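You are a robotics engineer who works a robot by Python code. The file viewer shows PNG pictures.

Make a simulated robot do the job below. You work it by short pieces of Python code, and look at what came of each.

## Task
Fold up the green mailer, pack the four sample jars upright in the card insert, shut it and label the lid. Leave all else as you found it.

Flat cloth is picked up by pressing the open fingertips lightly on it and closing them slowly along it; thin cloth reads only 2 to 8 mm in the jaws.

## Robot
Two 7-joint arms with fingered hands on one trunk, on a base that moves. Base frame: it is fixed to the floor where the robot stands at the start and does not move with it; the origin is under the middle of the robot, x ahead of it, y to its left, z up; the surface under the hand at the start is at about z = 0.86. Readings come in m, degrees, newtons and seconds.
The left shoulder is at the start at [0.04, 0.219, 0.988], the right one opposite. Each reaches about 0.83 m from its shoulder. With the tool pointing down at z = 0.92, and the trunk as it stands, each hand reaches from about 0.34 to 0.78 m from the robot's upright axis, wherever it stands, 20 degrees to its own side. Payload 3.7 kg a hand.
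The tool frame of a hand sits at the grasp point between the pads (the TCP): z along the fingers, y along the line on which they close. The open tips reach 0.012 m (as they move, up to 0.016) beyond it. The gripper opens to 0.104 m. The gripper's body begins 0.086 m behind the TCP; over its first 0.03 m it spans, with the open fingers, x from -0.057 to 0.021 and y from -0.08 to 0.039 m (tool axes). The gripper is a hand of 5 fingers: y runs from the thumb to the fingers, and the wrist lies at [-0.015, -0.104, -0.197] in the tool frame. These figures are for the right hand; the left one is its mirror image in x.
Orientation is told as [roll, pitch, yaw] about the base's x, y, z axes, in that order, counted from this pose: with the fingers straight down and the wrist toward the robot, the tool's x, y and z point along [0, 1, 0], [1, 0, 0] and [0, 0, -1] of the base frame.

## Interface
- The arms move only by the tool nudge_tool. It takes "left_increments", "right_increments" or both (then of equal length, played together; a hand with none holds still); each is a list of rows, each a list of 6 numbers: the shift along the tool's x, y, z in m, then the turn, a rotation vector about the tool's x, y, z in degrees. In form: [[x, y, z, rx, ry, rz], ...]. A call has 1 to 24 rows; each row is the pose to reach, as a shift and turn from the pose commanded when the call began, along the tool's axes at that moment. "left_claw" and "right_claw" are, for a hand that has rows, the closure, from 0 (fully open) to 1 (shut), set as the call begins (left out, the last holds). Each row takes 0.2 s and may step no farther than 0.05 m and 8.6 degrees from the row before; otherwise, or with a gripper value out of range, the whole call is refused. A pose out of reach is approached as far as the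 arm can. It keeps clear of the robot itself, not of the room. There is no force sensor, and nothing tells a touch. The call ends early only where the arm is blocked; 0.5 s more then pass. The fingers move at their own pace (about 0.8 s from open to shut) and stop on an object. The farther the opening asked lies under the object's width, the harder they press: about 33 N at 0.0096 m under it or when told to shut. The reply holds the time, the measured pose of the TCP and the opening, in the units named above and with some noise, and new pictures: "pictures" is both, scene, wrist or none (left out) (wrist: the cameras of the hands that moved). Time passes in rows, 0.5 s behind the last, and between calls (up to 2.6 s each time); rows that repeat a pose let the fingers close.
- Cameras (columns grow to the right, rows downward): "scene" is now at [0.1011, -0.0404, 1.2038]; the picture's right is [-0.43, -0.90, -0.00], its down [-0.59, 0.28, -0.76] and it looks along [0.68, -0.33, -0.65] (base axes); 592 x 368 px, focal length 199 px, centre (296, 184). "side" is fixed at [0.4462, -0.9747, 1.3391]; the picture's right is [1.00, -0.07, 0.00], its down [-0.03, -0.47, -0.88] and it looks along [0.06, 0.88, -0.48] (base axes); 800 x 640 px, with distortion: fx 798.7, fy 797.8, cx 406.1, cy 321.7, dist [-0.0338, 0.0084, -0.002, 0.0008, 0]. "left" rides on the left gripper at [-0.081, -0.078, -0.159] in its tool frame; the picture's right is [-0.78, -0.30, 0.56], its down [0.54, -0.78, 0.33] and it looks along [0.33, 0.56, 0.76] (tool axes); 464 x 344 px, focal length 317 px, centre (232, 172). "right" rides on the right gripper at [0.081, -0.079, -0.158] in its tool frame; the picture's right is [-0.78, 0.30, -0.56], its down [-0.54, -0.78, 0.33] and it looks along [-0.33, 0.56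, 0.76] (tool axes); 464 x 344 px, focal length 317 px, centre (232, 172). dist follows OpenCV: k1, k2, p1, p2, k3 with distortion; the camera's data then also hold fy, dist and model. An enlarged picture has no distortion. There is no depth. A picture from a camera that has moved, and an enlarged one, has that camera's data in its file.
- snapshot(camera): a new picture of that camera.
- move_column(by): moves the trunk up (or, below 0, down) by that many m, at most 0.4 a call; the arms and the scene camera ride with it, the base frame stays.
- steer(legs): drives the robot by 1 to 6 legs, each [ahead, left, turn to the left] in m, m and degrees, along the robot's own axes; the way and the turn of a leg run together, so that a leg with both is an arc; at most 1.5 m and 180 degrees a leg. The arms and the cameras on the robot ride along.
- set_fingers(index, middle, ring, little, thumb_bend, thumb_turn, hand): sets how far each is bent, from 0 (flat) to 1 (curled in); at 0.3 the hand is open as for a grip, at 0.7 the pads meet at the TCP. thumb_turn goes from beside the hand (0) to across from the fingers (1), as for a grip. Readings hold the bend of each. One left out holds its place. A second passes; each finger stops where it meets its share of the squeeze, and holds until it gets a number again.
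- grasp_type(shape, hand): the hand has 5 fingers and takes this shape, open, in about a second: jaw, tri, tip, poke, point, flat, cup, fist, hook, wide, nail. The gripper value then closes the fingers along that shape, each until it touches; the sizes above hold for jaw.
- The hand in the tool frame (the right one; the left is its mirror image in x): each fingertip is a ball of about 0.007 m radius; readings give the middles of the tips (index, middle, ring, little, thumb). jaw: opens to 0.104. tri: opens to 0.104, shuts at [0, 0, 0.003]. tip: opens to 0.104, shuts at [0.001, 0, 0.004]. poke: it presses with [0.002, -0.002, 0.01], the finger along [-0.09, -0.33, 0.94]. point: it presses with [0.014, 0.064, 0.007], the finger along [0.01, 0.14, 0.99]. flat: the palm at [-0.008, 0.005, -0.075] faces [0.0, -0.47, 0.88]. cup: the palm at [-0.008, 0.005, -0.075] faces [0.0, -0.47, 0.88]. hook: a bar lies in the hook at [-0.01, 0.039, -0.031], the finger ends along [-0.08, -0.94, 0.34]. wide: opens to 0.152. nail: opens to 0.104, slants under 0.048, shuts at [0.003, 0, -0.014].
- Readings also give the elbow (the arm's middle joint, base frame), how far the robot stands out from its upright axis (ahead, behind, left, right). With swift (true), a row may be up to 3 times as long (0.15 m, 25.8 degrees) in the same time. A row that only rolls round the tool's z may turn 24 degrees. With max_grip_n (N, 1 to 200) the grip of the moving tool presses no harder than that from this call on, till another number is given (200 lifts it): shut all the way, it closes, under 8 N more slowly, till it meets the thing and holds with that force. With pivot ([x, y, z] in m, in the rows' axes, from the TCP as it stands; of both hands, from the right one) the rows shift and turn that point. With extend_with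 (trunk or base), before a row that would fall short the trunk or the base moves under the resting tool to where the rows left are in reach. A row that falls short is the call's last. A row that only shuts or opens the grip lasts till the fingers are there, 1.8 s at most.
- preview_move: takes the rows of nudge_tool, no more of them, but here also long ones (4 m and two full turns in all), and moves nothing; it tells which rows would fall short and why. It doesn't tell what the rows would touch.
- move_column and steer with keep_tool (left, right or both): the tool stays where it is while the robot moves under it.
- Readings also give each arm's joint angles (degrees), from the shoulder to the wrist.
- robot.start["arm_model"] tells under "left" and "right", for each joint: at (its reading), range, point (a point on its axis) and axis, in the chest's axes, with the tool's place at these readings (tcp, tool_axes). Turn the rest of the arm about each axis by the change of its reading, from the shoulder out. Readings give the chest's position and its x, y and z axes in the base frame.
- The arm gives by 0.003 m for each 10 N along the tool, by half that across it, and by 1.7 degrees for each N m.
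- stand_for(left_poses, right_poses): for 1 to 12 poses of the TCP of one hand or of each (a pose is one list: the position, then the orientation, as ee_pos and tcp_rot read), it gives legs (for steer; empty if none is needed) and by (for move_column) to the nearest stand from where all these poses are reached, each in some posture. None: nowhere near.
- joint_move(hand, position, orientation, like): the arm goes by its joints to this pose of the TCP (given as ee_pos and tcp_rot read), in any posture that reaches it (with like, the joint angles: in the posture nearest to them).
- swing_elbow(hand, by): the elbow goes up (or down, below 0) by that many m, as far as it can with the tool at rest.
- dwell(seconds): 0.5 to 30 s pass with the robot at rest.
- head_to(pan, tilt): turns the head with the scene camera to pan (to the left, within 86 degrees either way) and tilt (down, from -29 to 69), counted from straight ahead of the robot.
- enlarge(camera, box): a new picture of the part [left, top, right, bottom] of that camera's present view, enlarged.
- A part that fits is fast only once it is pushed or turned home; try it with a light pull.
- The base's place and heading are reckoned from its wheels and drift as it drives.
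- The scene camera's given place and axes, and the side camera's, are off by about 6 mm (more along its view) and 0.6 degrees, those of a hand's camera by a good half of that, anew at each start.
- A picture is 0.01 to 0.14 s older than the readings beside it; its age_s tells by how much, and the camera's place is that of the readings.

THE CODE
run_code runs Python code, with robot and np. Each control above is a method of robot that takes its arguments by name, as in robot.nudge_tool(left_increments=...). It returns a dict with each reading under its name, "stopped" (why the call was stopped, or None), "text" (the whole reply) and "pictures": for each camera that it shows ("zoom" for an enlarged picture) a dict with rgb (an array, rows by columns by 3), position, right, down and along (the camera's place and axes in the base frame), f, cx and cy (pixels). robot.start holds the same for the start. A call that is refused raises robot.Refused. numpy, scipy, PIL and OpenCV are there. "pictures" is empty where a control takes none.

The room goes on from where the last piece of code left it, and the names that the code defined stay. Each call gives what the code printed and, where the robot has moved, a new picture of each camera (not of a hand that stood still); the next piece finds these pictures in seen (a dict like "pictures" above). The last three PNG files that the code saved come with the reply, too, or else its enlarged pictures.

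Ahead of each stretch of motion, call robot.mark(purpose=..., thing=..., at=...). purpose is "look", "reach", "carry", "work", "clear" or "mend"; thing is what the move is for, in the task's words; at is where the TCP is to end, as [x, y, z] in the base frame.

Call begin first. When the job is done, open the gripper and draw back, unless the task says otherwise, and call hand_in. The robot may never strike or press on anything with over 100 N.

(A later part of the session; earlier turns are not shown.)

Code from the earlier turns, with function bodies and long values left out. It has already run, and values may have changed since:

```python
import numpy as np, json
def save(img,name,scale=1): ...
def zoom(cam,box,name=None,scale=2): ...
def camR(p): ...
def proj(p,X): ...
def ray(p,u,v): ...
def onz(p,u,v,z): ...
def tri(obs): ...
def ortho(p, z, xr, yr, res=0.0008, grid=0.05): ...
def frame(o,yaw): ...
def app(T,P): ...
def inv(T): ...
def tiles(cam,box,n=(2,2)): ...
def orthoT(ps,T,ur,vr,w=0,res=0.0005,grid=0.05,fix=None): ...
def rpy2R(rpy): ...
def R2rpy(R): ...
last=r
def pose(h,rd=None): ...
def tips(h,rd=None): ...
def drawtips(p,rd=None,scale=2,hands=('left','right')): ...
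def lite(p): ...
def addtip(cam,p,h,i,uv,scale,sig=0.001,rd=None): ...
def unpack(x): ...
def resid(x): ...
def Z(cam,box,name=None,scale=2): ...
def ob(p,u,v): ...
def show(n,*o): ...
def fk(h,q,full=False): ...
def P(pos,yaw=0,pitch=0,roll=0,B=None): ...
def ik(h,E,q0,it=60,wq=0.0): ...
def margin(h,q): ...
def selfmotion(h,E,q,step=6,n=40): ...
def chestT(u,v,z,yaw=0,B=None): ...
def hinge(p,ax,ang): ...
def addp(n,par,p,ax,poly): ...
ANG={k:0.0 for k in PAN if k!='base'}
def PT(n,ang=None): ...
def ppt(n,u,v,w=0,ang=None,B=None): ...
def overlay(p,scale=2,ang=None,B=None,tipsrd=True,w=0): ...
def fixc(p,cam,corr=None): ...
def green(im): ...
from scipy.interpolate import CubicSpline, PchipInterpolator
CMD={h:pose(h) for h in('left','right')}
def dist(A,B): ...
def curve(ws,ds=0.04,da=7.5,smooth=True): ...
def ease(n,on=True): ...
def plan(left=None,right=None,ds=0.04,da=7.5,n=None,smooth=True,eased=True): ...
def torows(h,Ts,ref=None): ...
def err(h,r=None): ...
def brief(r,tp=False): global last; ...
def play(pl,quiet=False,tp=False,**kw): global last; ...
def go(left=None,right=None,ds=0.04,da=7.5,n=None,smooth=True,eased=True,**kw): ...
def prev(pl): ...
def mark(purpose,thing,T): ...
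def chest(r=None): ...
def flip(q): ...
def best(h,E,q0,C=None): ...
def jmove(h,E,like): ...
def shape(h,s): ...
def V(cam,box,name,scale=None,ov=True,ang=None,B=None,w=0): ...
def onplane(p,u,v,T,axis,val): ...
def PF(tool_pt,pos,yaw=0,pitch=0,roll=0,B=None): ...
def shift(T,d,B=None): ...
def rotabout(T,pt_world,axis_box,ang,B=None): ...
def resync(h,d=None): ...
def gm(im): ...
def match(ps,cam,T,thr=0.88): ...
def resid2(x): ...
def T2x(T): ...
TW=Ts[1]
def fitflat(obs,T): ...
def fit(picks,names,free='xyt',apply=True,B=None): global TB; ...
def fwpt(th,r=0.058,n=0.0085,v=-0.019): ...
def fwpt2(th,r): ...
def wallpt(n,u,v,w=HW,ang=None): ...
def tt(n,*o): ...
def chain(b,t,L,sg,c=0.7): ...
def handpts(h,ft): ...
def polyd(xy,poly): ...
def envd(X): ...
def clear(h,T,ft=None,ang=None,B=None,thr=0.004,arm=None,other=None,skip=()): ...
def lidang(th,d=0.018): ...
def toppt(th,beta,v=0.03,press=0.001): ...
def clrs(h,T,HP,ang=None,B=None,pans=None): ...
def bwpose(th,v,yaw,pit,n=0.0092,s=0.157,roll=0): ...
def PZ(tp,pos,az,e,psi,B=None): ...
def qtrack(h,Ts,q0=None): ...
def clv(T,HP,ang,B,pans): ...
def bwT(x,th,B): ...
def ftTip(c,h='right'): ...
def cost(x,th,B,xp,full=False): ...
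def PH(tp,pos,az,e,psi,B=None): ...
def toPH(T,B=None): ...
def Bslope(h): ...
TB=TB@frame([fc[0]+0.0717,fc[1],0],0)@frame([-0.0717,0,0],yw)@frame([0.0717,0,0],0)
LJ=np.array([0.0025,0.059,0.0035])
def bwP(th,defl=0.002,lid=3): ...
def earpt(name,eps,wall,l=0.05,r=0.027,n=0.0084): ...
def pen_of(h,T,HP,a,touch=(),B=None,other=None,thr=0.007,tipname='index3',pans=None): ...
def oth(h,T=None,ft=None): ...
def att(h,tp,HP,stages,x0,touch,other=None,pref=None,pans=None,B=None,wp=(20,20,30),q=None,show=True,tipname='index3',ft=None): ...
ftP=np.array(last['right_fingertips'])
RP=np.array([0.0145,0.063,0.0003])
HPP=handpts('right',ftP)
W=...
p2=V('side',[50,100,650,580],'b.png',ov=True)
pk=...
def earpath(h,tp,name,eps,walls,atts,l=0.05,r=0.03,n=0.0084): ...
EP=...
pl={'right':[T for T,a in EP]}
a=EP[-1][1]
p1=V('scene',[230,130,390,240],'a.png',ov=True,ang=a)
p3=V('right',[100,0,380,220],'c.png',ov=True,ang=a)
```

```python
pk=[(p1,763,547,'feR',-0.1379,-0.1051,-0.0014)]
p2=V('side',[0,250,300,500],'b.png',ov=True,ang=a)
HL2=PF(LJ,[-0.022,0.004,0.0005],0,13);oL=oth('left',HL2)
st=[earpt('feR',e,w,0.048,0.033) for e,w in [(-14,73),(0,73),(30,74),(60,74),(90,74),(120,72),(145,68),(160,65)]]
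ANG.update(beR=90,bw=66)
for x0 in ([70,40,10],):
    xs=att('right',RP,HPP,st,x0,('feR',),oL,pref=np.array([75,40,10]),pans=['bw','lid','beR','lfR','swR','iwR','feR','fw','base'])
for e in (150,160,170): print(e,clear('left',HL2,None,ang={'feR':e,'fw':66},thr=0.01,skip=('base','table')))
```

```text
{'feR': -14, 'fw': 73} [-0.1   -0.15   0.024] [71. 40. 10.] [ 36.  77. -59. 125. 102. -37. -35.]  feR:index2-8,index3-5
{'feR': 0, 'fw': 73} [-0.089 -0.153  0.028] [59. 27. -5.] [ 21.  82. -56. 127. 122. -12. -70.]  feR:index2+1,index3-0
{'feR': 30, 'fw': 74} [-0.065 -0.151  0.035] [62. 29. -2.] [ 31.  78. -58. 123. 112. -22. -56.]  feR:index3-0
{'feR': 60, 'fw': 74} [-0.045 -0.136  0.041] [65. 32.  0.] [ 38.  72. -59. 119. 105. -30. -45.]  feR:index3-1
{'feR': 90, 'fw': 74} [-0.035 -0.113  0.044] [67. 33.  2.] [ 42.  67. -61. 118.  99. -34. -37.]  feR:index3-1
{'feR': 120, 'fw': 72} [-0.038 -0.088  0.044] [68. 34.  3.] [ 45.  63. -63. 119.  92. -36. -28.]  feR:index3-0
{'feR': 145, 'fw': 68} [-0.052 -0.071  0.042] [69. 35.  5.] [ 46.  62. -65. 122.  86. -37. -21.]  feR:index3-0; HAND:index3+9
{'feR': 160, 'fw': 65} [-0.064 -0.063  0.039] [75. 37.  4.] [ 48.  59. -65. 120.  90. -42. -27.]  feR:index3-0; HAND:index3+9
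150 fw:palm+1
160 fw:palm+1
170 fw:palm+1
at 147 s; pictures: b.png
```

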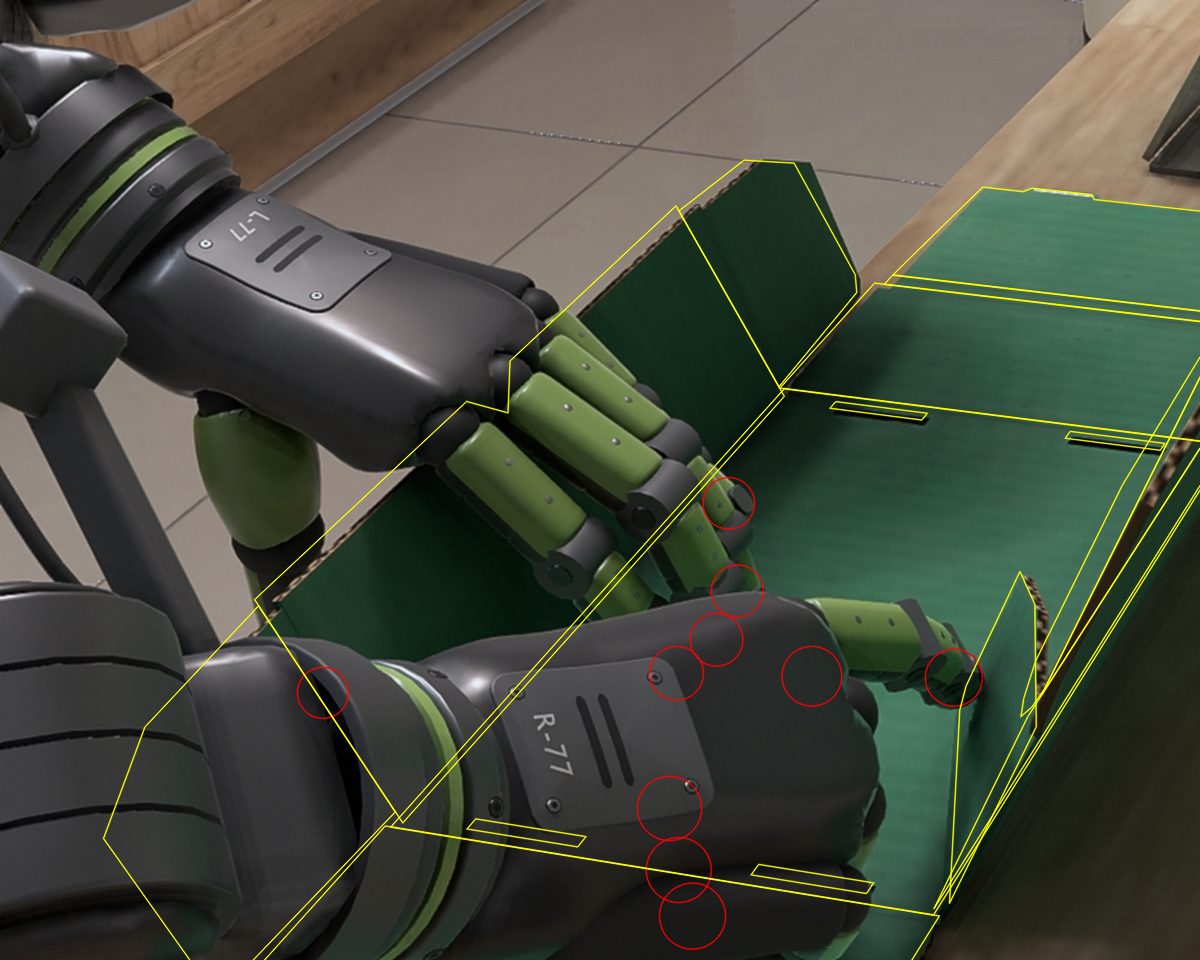

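```python
back=[T for T,a in earpath('right',RP,'beR',[142,120,98],[(0,70),(130,68),(160,64)],[(0,91,32,54),(60,81,34,48),(120,74,34,45),(160,71,34,44)],r=0.03)]
W=back+[PH(RP,[0.012,-0.14,0.05],73,35,36),PH(RP,[-0.04,-0.185,0.056],68,34,20),PH(RP,[-0.088,-0.195,0.048],62,33,6),PH(RP,[-0.104,-0.172,0.036],59,32,0)]
pl=plan(right=W,ds=0.025,da=8);N=len(pl['right'])
cv_=curve([CMD['left'],shift(CMD['left'],[0,0.002,0.017]),shift(HL2,[0,-0.002,0.017]),HL2],ds=0.015)[0]
pl['left']=[cv_(np.clip((i-3)/(N-5),0,1)) for i in range(N)]
for T,Tl in zip(pl['right'],pl['left']): print(np.round(app(inv(TB)@T,RP),3),np.round(app(inv(TB)@Tl,LJ),3),clear('right',T,ftP,ang={'fw':72,'beR':100},thr=0.004,other=('left',Tl,None)))
prev(pl)
```

```text
[ 0.052 -0.068  0.04 ] [-0.025 -0.036  0.   ] beR:index1-8,index2-8,thumb3-4
[ 0.039 -0.088  0.044] [-0.025 -0.036  0.   ] beR:index2-5,index3-7
[ 0.034 -0.111  0.046] [-0.025 -0.036  0.   ] 
[ 0.02  -0.131  0.049] [-0.025 -0.036  0.   ] 
[ 0.003 -0.15   0.052] [-0.025 -0.035  0.015] 
[-0.016 -0.17   0.054] [-0.025 -0.03   0.017] 
[-0.038 -0.184  0.056] [-0.023 -0.016  0.017] 
[-0.064 -0.192  0.054] [-0.022 -0.002  0.017] 
[-0.089 -0.195  0.047] [-0.022  0.003  0.015] 
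[-0.1   -0.182  0.04 ] [-0.022  0.004  0.   ] 
[-0.104 -0.172  0.036] [-0.022  0.004  0.   ] 
11 rows; every row is in reach
left fingertips at the last pose, as now bent (base frame): [[0.277, -0.275, 0.865], [0.283, -0.259, 0.863], [0.288, -0.244, 0.867], [0.285, -0.226, 0.885], [0.17, -0.235, 0.838]]
right fingertips at the last pose, as now bent (base frame): [[0.15, -0.413, 0.898], [0.103, -0.488, 0.928], [0.11, -0.502, 0.932], [0.116, -0.512, 0.936], [0.118, -0.437, 0.913]]
at 147 s; pictures: scene, side
```

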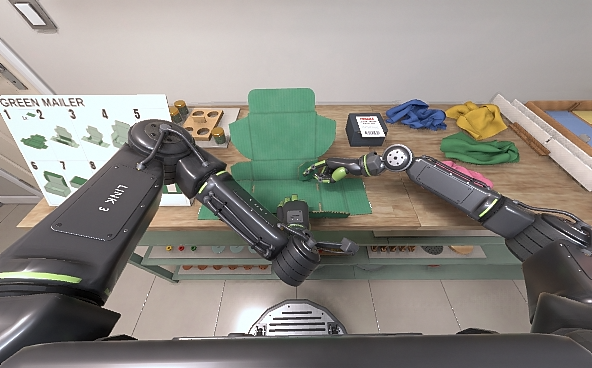

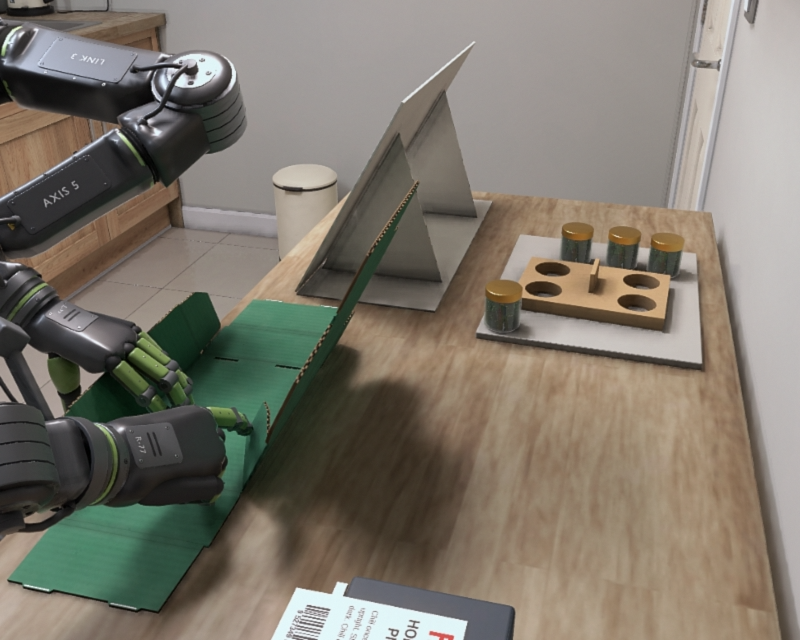

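```python
HL2=PF(LJ,[-0.018,0.004,0.0005],0,12)
cv_=curve([CMD['left'],shift(CMD['left'],[0,0.002,0.017]),shift(HL2,[0,-0.002,0.017]),HL2],ds=0.015)[0]
pl['left']=[cv_(np.clip((i-3)/(N-4),0,1)) for i in range(N)]
robot.dwell(seconds=4)
mark('reach','green mailer',pl['right'][-1])
r=play(pl,tp=True)
p1=V('scene',[230,130,390,240],'a.png',ov=True)
p2=V('side',[0,300,400,620],'b.png',ov=True)
p3=V('right',[100,0,464,270],'c.png',ov=True)
```

```text
t=154.3 stop=None chest z 1.169
 left [-0.077   0.0022 -0.0039] rpy [  0.1 -13.3   0.1] err(mm,deg) [-0.5  0.7  4.4] [ 0.1 -1.3  0.1] gap 0.1011 jaw q [  87.   13. -122.  132.   26. -100.  130.] elb [-0.08  0.25  0.28]
    bend [0.31, 0.29, 0.3, 0.31, 0.3, 0.97] tips(tool) [[-0.0064, 0.0582, 0.0018], [0.0108, 0.0602, 0.0044], [0.0275, 0.0597, -0.001], [0.0433, 0.0563, -0.0193], [0.0007, -0.0597, 0.0019]]
    tips(box) [[-0.0199, -0.0042, 0.0077], [-0.0174, 0.013, 0.0057], [-0.0192, 0.0297, 0.0108], [-0.0267, 0.0455, 0.0279], [-0.1346, 0.0028, -0.0195]]
 right [-0.1222 -0.2327  0.0156] rpy [  0.1 -20.1  58.9] err(mm,deg) [-0.1 -2.4  0.9] [ 0.1  0.  -0.1] gap 0.0959 point q [ 17.  89. -50. 131. 114. -16. -55.] elb [-0.39 -0.55  0.29]
    bend [0.29, 1.0, 1.0, 1.0, 0.99, 0.87] tips(tool) [[0.013, 0.0636, 0.0005], [-0.01, -0.0073, -0.0577], [-0.0249, -0.0094, -0.0615], [-0.0368, -0.0096, -0.0661], [0.0178, 0.0312, -0.0274]]
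    tips(box) [[-0.1024, -0.1747, 0.037], [-0.1274, -0.2608, 0.0673], [-0.1163, -0.2713, 0.0701], [-0.107, -0.279, 0.0743], [-0.1271, -0.2065, 0.0521]]
at 154 s; pictures: scene, right, left, side, a.png, b.png, c.png
```

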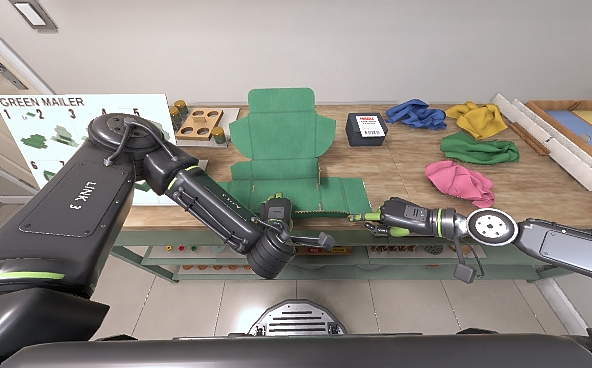

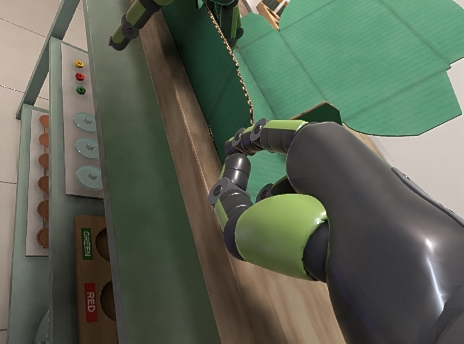

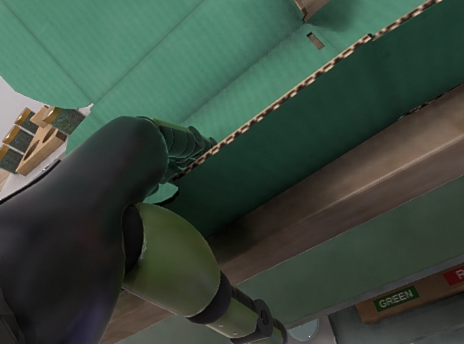

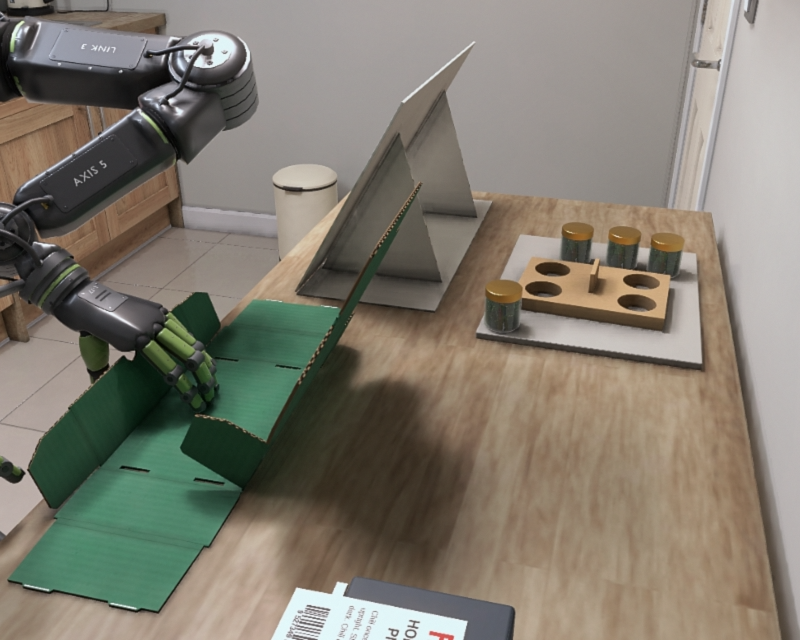

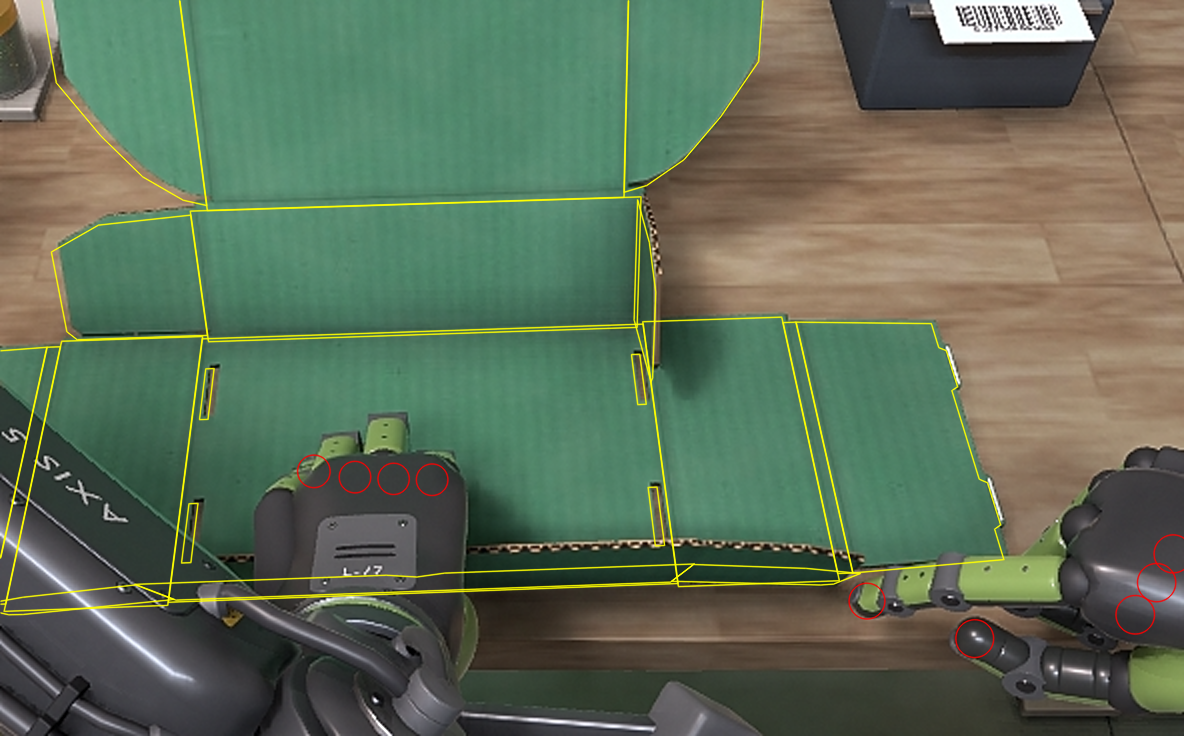

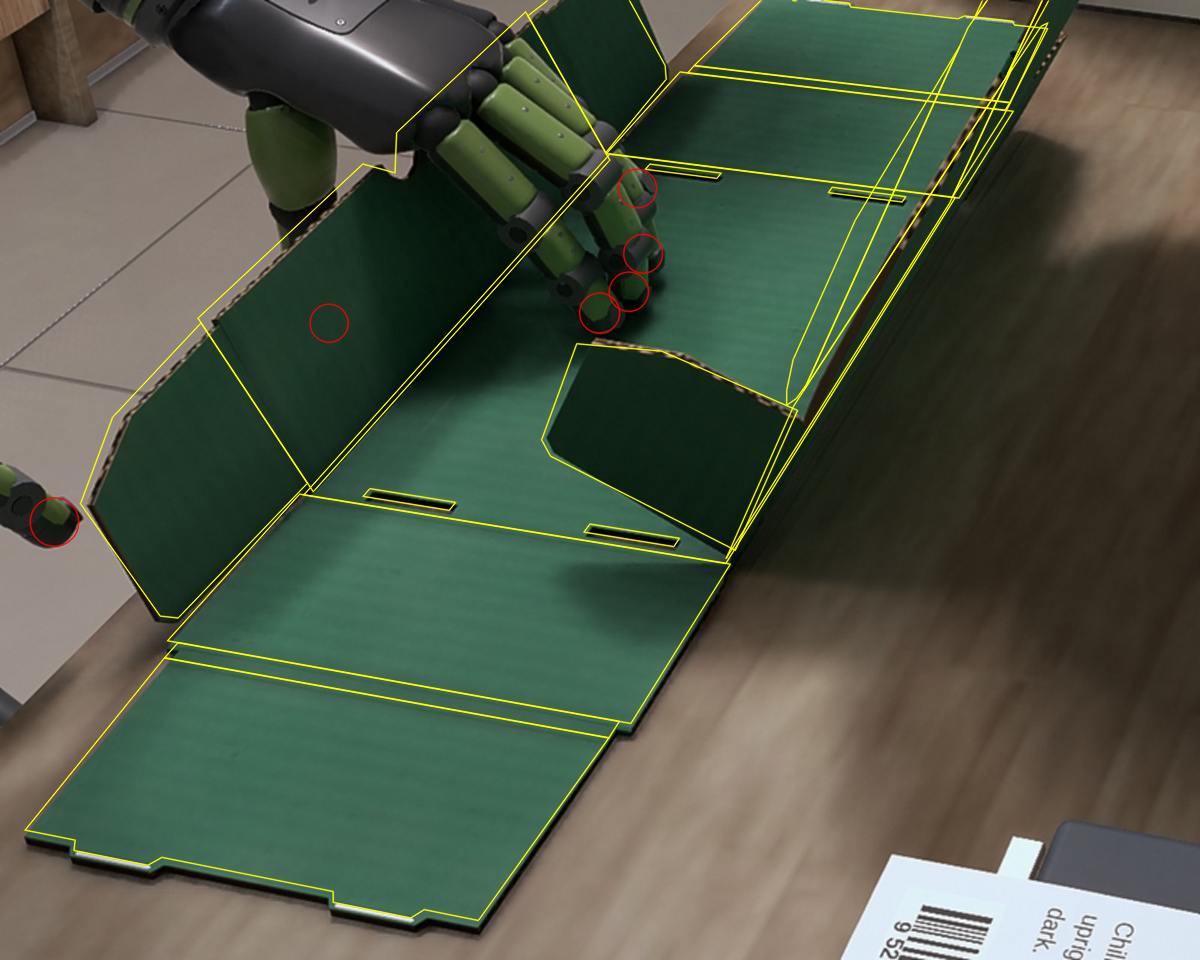

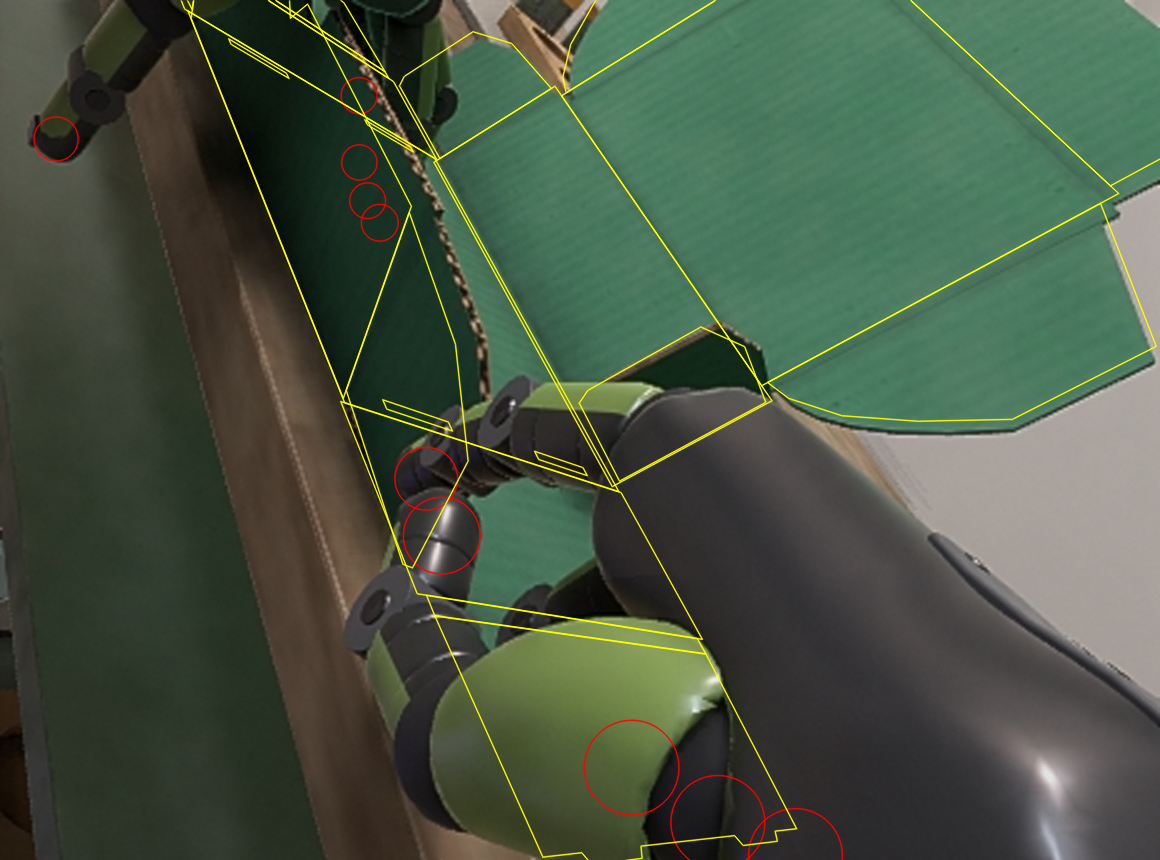

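```python
ANG.update(bw=63.5,fw=71,beR=88)
def earpath(h,tp,name,eps,walls,atts,l=0.05,r=0.03,n=0.0084):
    k=np.array([a[0] for a in atts],float);ipa=PchipInterpolator(k,np.array([a[1:] for a in atts],float));out=[]
    g=lambda x,e:np.interp(e,*zip(*x)) if np.ndim(x) else x
    for e in eps:
        pos,a=earpt(name,e,g(walls,e),g(l,e),g(r,e),n)
        out.append((PH(tp,pos,*ipa(np.clip(e,k[0],k[-1]))),a))
    return out
resync('right',[0,-1.5,0.5])
EP=earpath('right',RP,'feR',[-9,3,20,40,60,80,100,120,138,152,160],[(0,71),(40,73),(100,73),(130,70),(160,65)],[(0,59,32,0),(60,65,33,0),(120,69,34,3),(160,75,37,4)],l=[(-9,0.056),(3,0.052),(60,0.05),(160,0.048)],r=0.032)
for T,a in EP: print(a,np.round(app(inv(TB)@T,RP),3),clear('right',T,ftP,ang=a,thr=0.004,other=('left',pose('left'),None)))
pl={'right':[T for T,a in EP]}
mark('work','green mailer',pl['right'][-1])
r=play(pl,tp=True)
a=EP[-1][1]
p1=V('scene',[250,160,390,250],'a.png',ov=True,ang=a)
p3=V('left',[150,0,464,230],'c.png',ov=True,ang=a)
```

```text
{'feR': -9, 'fw': np.float64(71.0)} [-0.098 -0.159  0.023] feR:index2-4,index3-2
{'feR': 3, 'fw': np.float64(71.15)} [-0.087 -0.157  0.027] feR:index2-1,index3-0
{'feR': 20, 'fw': np.float64(72.0)} [-0.072 -0.156  0.032] feR:index2+1,index3+0
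{'feR': 40, 'fw': np.float64(73.0)} [-0.056 -0.149  0.037] feR:index3-0
{'feR': 60, 'fw': np.float64(73.0)} [-0.044 -0.137  0.041] feR:index3-0
{'feR': 80, 'fw': np.float64(73.0)} [-0.036 -0.122  0.043] feR:index3+0
{'feR': 100, 'fw': np.float64(73.0)} [-0.033 -0.105  0.044] feR:index3+0
{'feR': 120, 'fw': np.float64(71.0)} [-0.038 -0.088  0.044] feR:index3+0
{'feR': 138, 'fw': np.float64(68.66666666666667)} [-0.047 -0.075  0.042] feR:index3+0
{'feR': 152, 'fw': np.float64(66.33333333333333)} [-0.057 -0.066  0.04 ] feR:index3+0
{'feR': 160, 'fw': np.float64(65.0)} [-0.063 -0.063  0.038] feR:index3+0
t=157.7 stop=None chest z 1.173
 left [-0.0743  0.0003 -0.0029] rpy [  0.1 -13.3   0.1] err(mm,deg) [ 2.1 -1.2  5.4] [ 0.1 -1.3  0.1] gap 0.1011 jaw q [  87.   13. -122.  131.   25. -100.  130.] elb [-0.08  0.25  0.29]
    bend [0.31, 0.3, 0.3, 0.31, 0.3, 0.97] tips(tool) [[-0.0064, 0.0582, 0.0018], [0.0101, 0.059, 0.0041], [0.0275, 0.0597, -0.001], [0.0433, 0.0563, -0.0193], [0.0007, -0.0597, 0.0019]]
    tips(box) [[-0.0172, -0.0061, 0.0087], [-0.016, 0.0105, 0.0067], [-0.0165, 0.0278, 0.0118], [-0.024, 0.0436, 0.0289], [-0.132, 0.0009, -0.0185]]
 right [-0.0674 -0.1236  0.0188] rpy [  3.4 -14.9  71.7] err(mm,deg) [ 1.   1.5 -2.3] [ 0.   0.1 -0.1] gap 0.0002 point q [ 40.  56. -56. 120.  87. -46. -27.] elb [-0.28 -0.5   0.17]
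    bend [0.28, 1.0, 1.0, 1.0, 0.99, 0.87] tips(tool) [[0.0144, 0.0629, 0.0002], [-0.01, -0.0073, -0.0577], [-0.0249, -0.0094, -0.0615], [-0.0368, -0.0096, -0.0661], [0.0178, 0.0312, -0.0274]]
    tips(box) [[-0.062, -0.0615, 0.0356], [-0.0616, -0.1484, 0.072], [-0.0481, -0.1558, 0.0743], [-0.0369, -0.1607, 0.078], [-0.0756, -0.0968, 0.0543]]
at 158 s; pictures: scene, right, side, a.png, c.png
```

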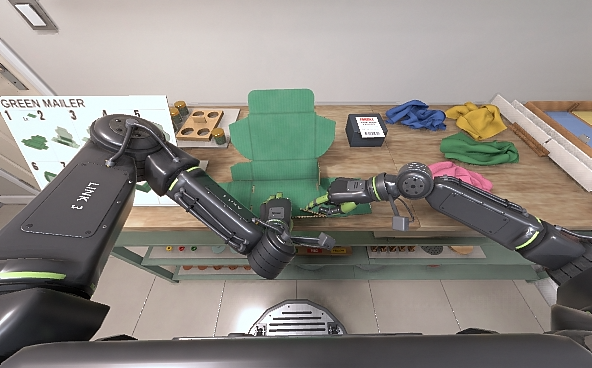

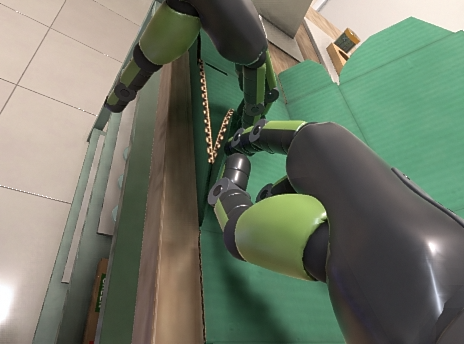

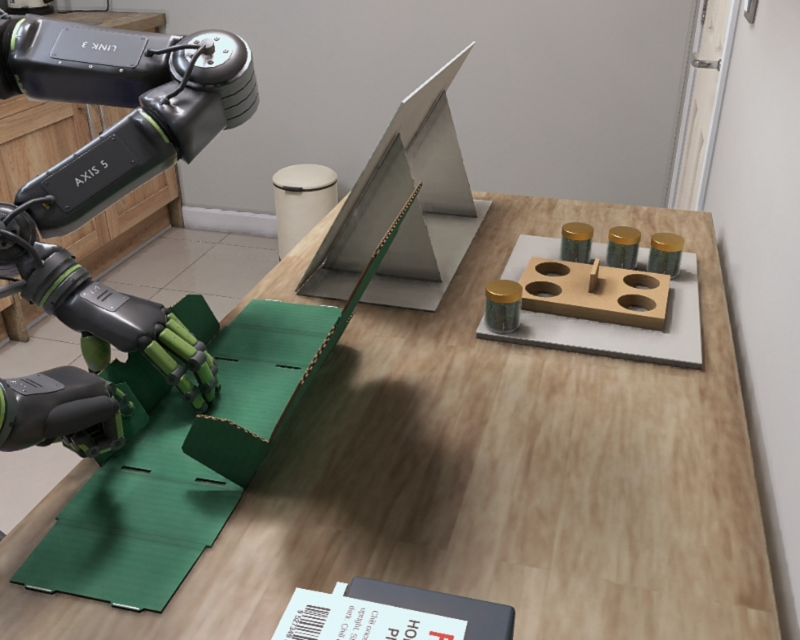

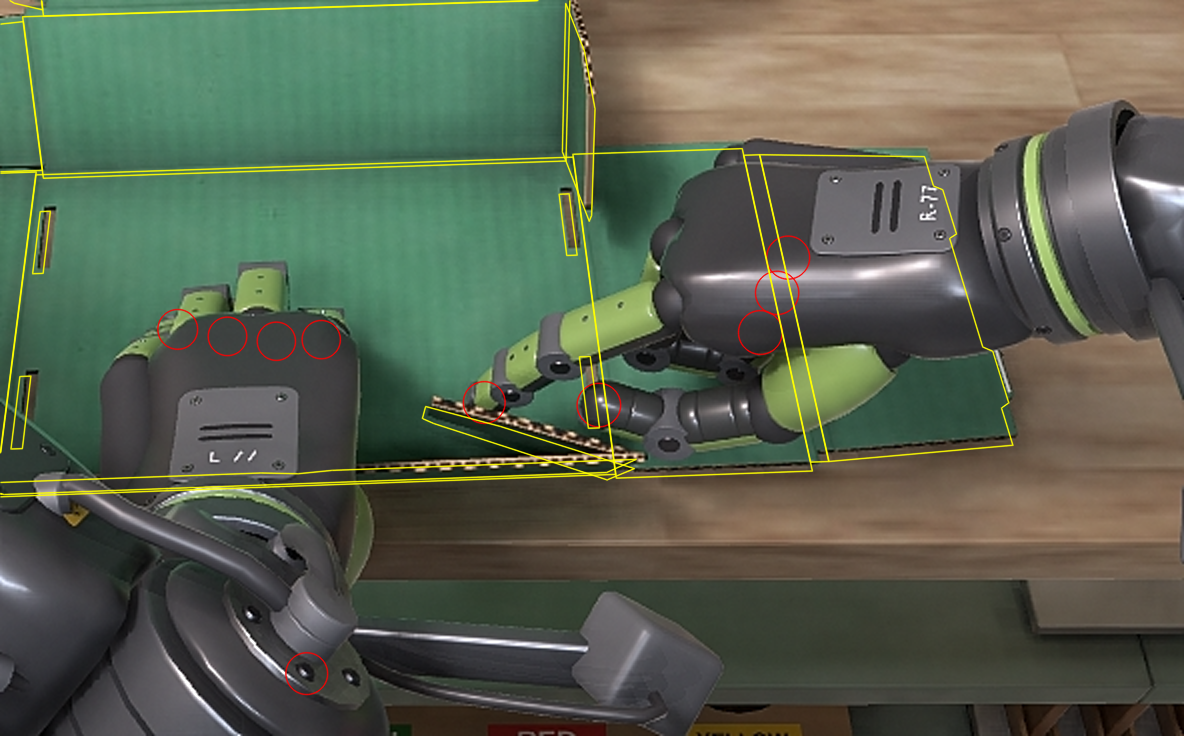

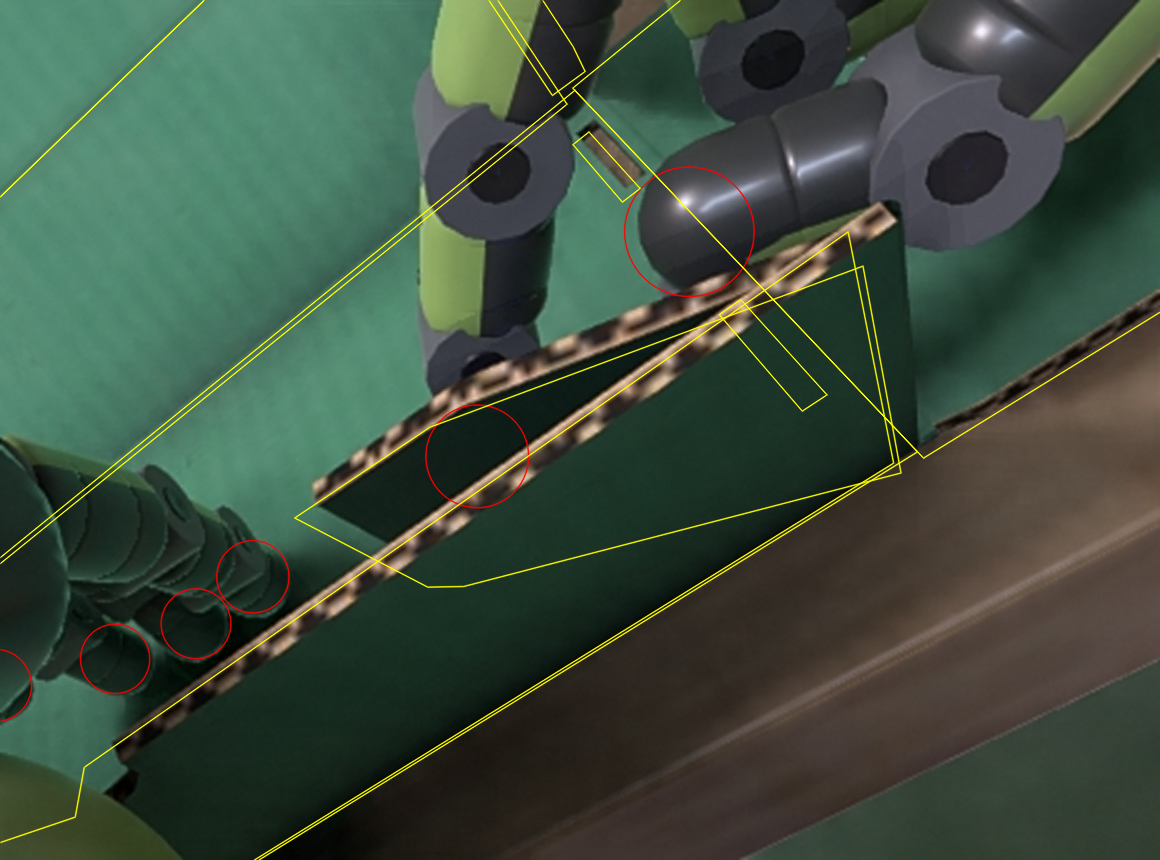

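```python
TB=TB@frame([0.0015,-0.001,0],0)
ANG.update(feR=88,feL=-3,fw=88,bw=64)
TBs=TW@frame([-0.056,-0.052,0],0)
ftPL=ftP*[-1,1,1];LPt=ftPL[0];HPL=handpts('left',ftPL)
ftTri=np.array([[0.008,0.008,0.004],[-0.009,0.008,0.004],[-0.025,-0.005,-0.063],[-0.0375,-0.007,-0.068],[0,-0.008,0.003]])
GP=P([-0.0717,-0.015,0.049],0,0,0,TBs);oR=oth('right',GP,ftTri)
print(best('right',GP,last['right_joint angles']))
def armpen(h,T,q):
    q,e=ik(h,inv(chest())@T,q,it=25);pts=app(chest(),fk(h,q,True)[1]);t=np.linspace(0,1,12)[:,None]
    X=pts[3]+(pts[5]-pts[3])*t;return envd(X)['card'].min()-0.05,q
for pref in ([-60,40,-30],[-45,45,-20]):
    st=[earpt('beL',e,w,l,r) for e,w,l,r in [(-10,64,0.058,0.04),(0,66,0.057,0.04),(30,74,0.054,0.036),(60,75,0.05,0.032),(90,75,0.05,0.03),(120,72,0.05,0.028),(160,64,0.05,0.028)]]
    xs=att('left',LPt,HPL,st,pref,('beL',),oR,pref=np.array(pref),pans=['bw','lid','beL','lfL','swL','iwL','feL','fw','base'],B=TBs,ft=ftPL,q=[70,60,-80,110,100,-50,0],wp=(10,15,25))
```

```text
(array([ 122.9692,   10.3003, -136.6175,  134.066 ,   50.3182,  -61.3226,  135.9448]), np.float64(9.934022473013357))
{'beL': -10, 'bw': 64} [0.106 0.161 0.026] [-66.  63. -49.] [ 78.  46. -84.  88.  94. -63.  22.]  beL:index2-4,index3-4
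{'beL': 0, 'bw': 66} [0.096 0.162 0.032] [-73.  64. -59.] [ 79.  46. -84.  87.  97. -67.  24.]  beL:index2-2,index3-1
{'beL': 30, 'bw': 74} [0.063 0.156 0.039] [-67.  57. -52.] [ 75.  55. -83. 102.  94. -56.  28.]  beL:index2+2,index3+0
{'beL': 60, 'bw': 75} [0.042 0.137 0.04 ] [-63.  52. -47.] [ 72.  58. -83. 109.  88. -48.  31.]  beL:index3-0
{'beL': 90, 'bw': 75} [0.031 0.113 0.041] [-61.  48. -43.] [ 70.  57. -84. 114.  81. -43.  35.]  beL:index3+0
{'beL': 120, 'bw': 72} [0.035 0.087 0.04 ] [-61.  46. -40.] [ 69.  54. -85. 113.  77. -41.  37.]  beL:index3+0
{'beL': 160, 'bw': 64} [0.062 0.061 0.035] [-60.  44. -37.] [ 69.  48. -85. 107.  76. -39.  35.]  beL:index3+0
{'beL': -10, 'bw': 64} [0.106 0.161 0.026] [-58.  73. -42.] [ 83.  40. -87.  87.  88. -72.  30.]  beL:index2-4,index3-3
{'beL': 0, 'bw': 66} [0.096 0.162 0.032] [-53.  85. -44.] [ 87.  33. -90.  83.  89. -84.  41.]  beL:index2-1,index3-1
{'beL': 30, 'bw': 74} [0.063 0.156 0.039] [-50.  75. -43.] [ 85.  44. -88. 101.  85. -74.  51.]  beL:index2+0,index3+0
{'beL': 60, 'bw': 75} [0.042 0.137 0.04 ] [-47.  66. -38.] [ 82.  50. -88. 112.  77. -65.  55.]  beL:index2+3,index3-0
{'beL': 90, 'bw': 75} [0.031 0.113 0.041] [-46.  59. -34.] [ 79.  51. -89. 118.  69. -59.  58.]  beL:index3+0
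{'beL': 120, 'bw': 72} [0.035 0.087 0.04 ] [-46.  55. -30.] [ 77.  49. -89. 119.  62. -56.  60.]  beL:index3+0
{'beL': 160, 'bw': 64} [0.062 0.061 0.035] [-45.  52. -28.] [ 76.  43. -89. 113.  59. -52.  59.]  beL:index3+0
at 158 s; pictures: none, as the robot has not moved
```

```python
back=[T for T,a in earpath('right',RP,'feR',[164,140,118,98],[(0,66),(130,66),(165,63)],[(0,59,32,0),(60,65,33,0),(120,69,34,3),(160,75,37,4)],l=0.048,r=0.034)]
GH=P([-0.088,-0.016,0.125],0,3)
Wr=back[1:]+[PH(RP,[-0.03,-0.125,0.075],62,38,2),P([-0.075,-0.135,0.115],38,-6),GH]
Wl=[shift(CMD['left'],[0,0.002,0.05]),P([-0.07,0.04,0.125],-8,8),PH(LPt,[0.035,0.155,0.125],-62,58,-42,TBs)]
pr=plan(right=Wr,ds=0.028,da=8)['right'];pr=[back[0]]+pr;N=len(pr)
cv_=curve([CMD['left']]+Wl,ds=0.03,da=8)[0];pl={'right':pr,'left':[cv_(t) for t in [0,0,0,0]+list(ease(N-4,True))]}
print(N,max(dist(a,b)[1] for a,b in zip(pl['left'][:-1],pl['left'][1:])))
qr=last['right_joint angles'];ql=last['left_joint angles']
for T,Tl in zip(pl['right'],pl['left']):
    qr,_=ik('right',inv(chest())@T,qr);ql,_=ik('left',inv(chest())@Tl,ql)
    print(np.round(app(inv(TB),T[:3,3]),3),np.round(app(inv(TB),Tl[:3,3]),3),clear('right',T,ftP,ang={'fw':65},thr=0.004,other=('left',Tl,None),arm=qr),'|L',clear('left',Tl,None,ang={'fw':65},thr=0.004,arm=ql))
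prev(pl)
```

```text
15 7.745964687326782
[-0.073 -0.123  0.022] [-0.078  0.003 -0.008] feR:middle1+0,middle2+1,thumb2+3,thumb3-8 |L table:index3-2,middle3-4,ring3+1; base:index3-5,middle3-7,ring3-2
[-0.063 -0.132  0.026] [-0.078  0.003 -0.008] feR:index1+2,index2+3,thumb3-8 |L table:index3-2,middle3-4,ring3+1; base:index3-5,middle3-7,ring3-2
[-0.053 -0.156  0.029] [-0.078  0.003 -0.008] feR:index2-8,index3-7 |L table:index3-2,middle3-4,ring3+1; base:index3-5,middle3-7,ring3-2
[-0.05  -0.177  0.039] [-0.078  0.003 -0.008] feR:index3+1 |L table:index3-2,middle3-4,ring3+1; base:index3-5,middle3-7,ring3-2
[-0.048 -0.185  0.063] [-0.078  0.003  0.005]  |L 
[-0.052 -0.179  0.081] [-0.078  0.004  0.034]  |L 
[-0.061 -0.166  0.097] [-0.077  0.008  0.065]  |L 
[-0.07  -0.149  0.109] [-0.075  0.02   0.098]  |L 
[-0.076 -0.133  0.116] [-0.072  0.034  0.121]  |L 
[-0.079 -0.115  0.119] [-0.067  0.048  0.127]  |L 
[-0.083 -0.094  0.121] [-0.058  0.064  0.13 ]  |L 
[-0.085 -0.071  0.123] [-0.044  0.081  0.132]  |L 
[-0.087 -0.046  0.124] [-0.028  0.1    0.133]  |L 
[-0.088 -0.026  0.125] [-0.014  0.115  0.133]  |L 
[-0.088 -0.016  0.125] [-0.008  0.123  0.133]  |L 
15 rows; every row is in reach
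left fingertips at the last pose, as now bent (base frame): [[0.364, -0.206, 0.984], [0.375, -0.195, 0.976], [0.387, -0.184, 0.974], [0.402, -0.169, 0.987], [0.291, -0.117, 1.007]]
right fingertips at the last pose, as now bent (base frame): [[0.278, -0.274, 0.99], [0.201, -0.276, 1.043], [0.194, -0.289, 1.048], [0.19, -0.3, 1.053], [0.247, -0.261, 1.015]]
at 158 s; pictures: scene, side
```

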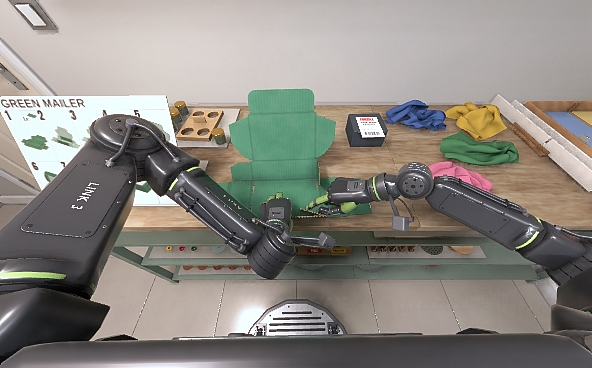

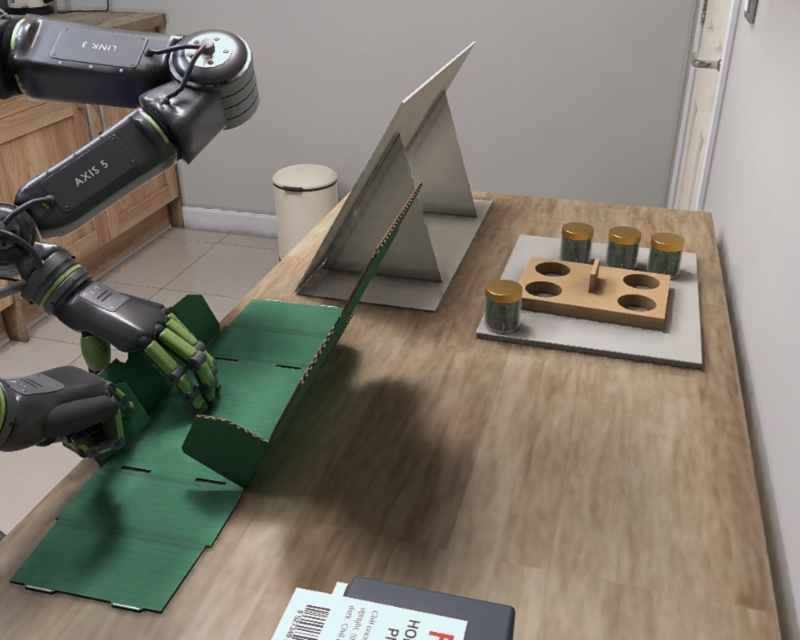

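```python
mark('reach','green mailer',GH)
r=play(pl,quiet=True)
r=robot.grasp_type(shape='tri',hand='right');r=shape('left','point')
ANG.update(fw=65)
p2=V('side',[0,280,420,620],'b.png',ov=True)
p3=V('right',[0,0,464,344],'c.png',ov=True)
```

```text
t=164.4 stop=None chest z 1.169
 left [-0.0092  0.1232  0.1314] rpy [-21.1  12.2 -30.7] err(mm,deg) [-1.5  0.4 -2.1] [ 0.1 -0.1 -0.1] gap 0.0000 point q [ 104.   58. -104.  112.  103.  -55.   31.] elb [-0.21  0.45  0.35]
    bend [0.27, 0.97, 0.98, 0.96, 0.97, 0.57] tips(tool) [[-0.0147, 0.0662, -0.0024], [0.0107, -0.0084, -0.0523], [0.0245, -0.0097, -0.0598], [0.0376, -0.0105, -0.0621], [-0.0181, 0.0335, -0.0267]]
    tips(box) [[0.0412, 0.0783, 0.1248], [0.0066, 0.1473, 0.1771], [0.0139, 0.1612, 0.1794], [0.0194, 0.1731, 0.177], [0.0209, 0.0969, 0.155]]
 right [-0.0877 -0.0163  0.1234] rpy [ 0.1 -2.6  0.2] err(mm,deg) [ 0.3 -0.3 -1.6] [0.1 0.4 0.2] gap 0.1015 tri q [  81.   14.  -81.  131.   49. -114.  103.] elb [-0.1  -0.3   0.26]
    bend [0.31, 0.3, 0.95, 0.96, 0.33, 0.97] tips(tool) [[0.0098, 0.0576, 0.0028], [-0.0078, 0.0595, 0.0039], [-0.0254, -0.0073, -0.0546], [-0.0361, -0.0074, -0.0617], [0.0009, -0.0593, 0.0018]]
    tips(box) [[-0.0301, -0.0064, 0.1232], [-0.0281, -0.024, 0.1222], [-0.0974, -0.0419, 0.1776], [-0.0978, -0.0526, 0.1846], [-0.1469, -0.0156, 0.1189]]
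at 164 s; pictures: scene, right, left, side, b.png, c.png
```

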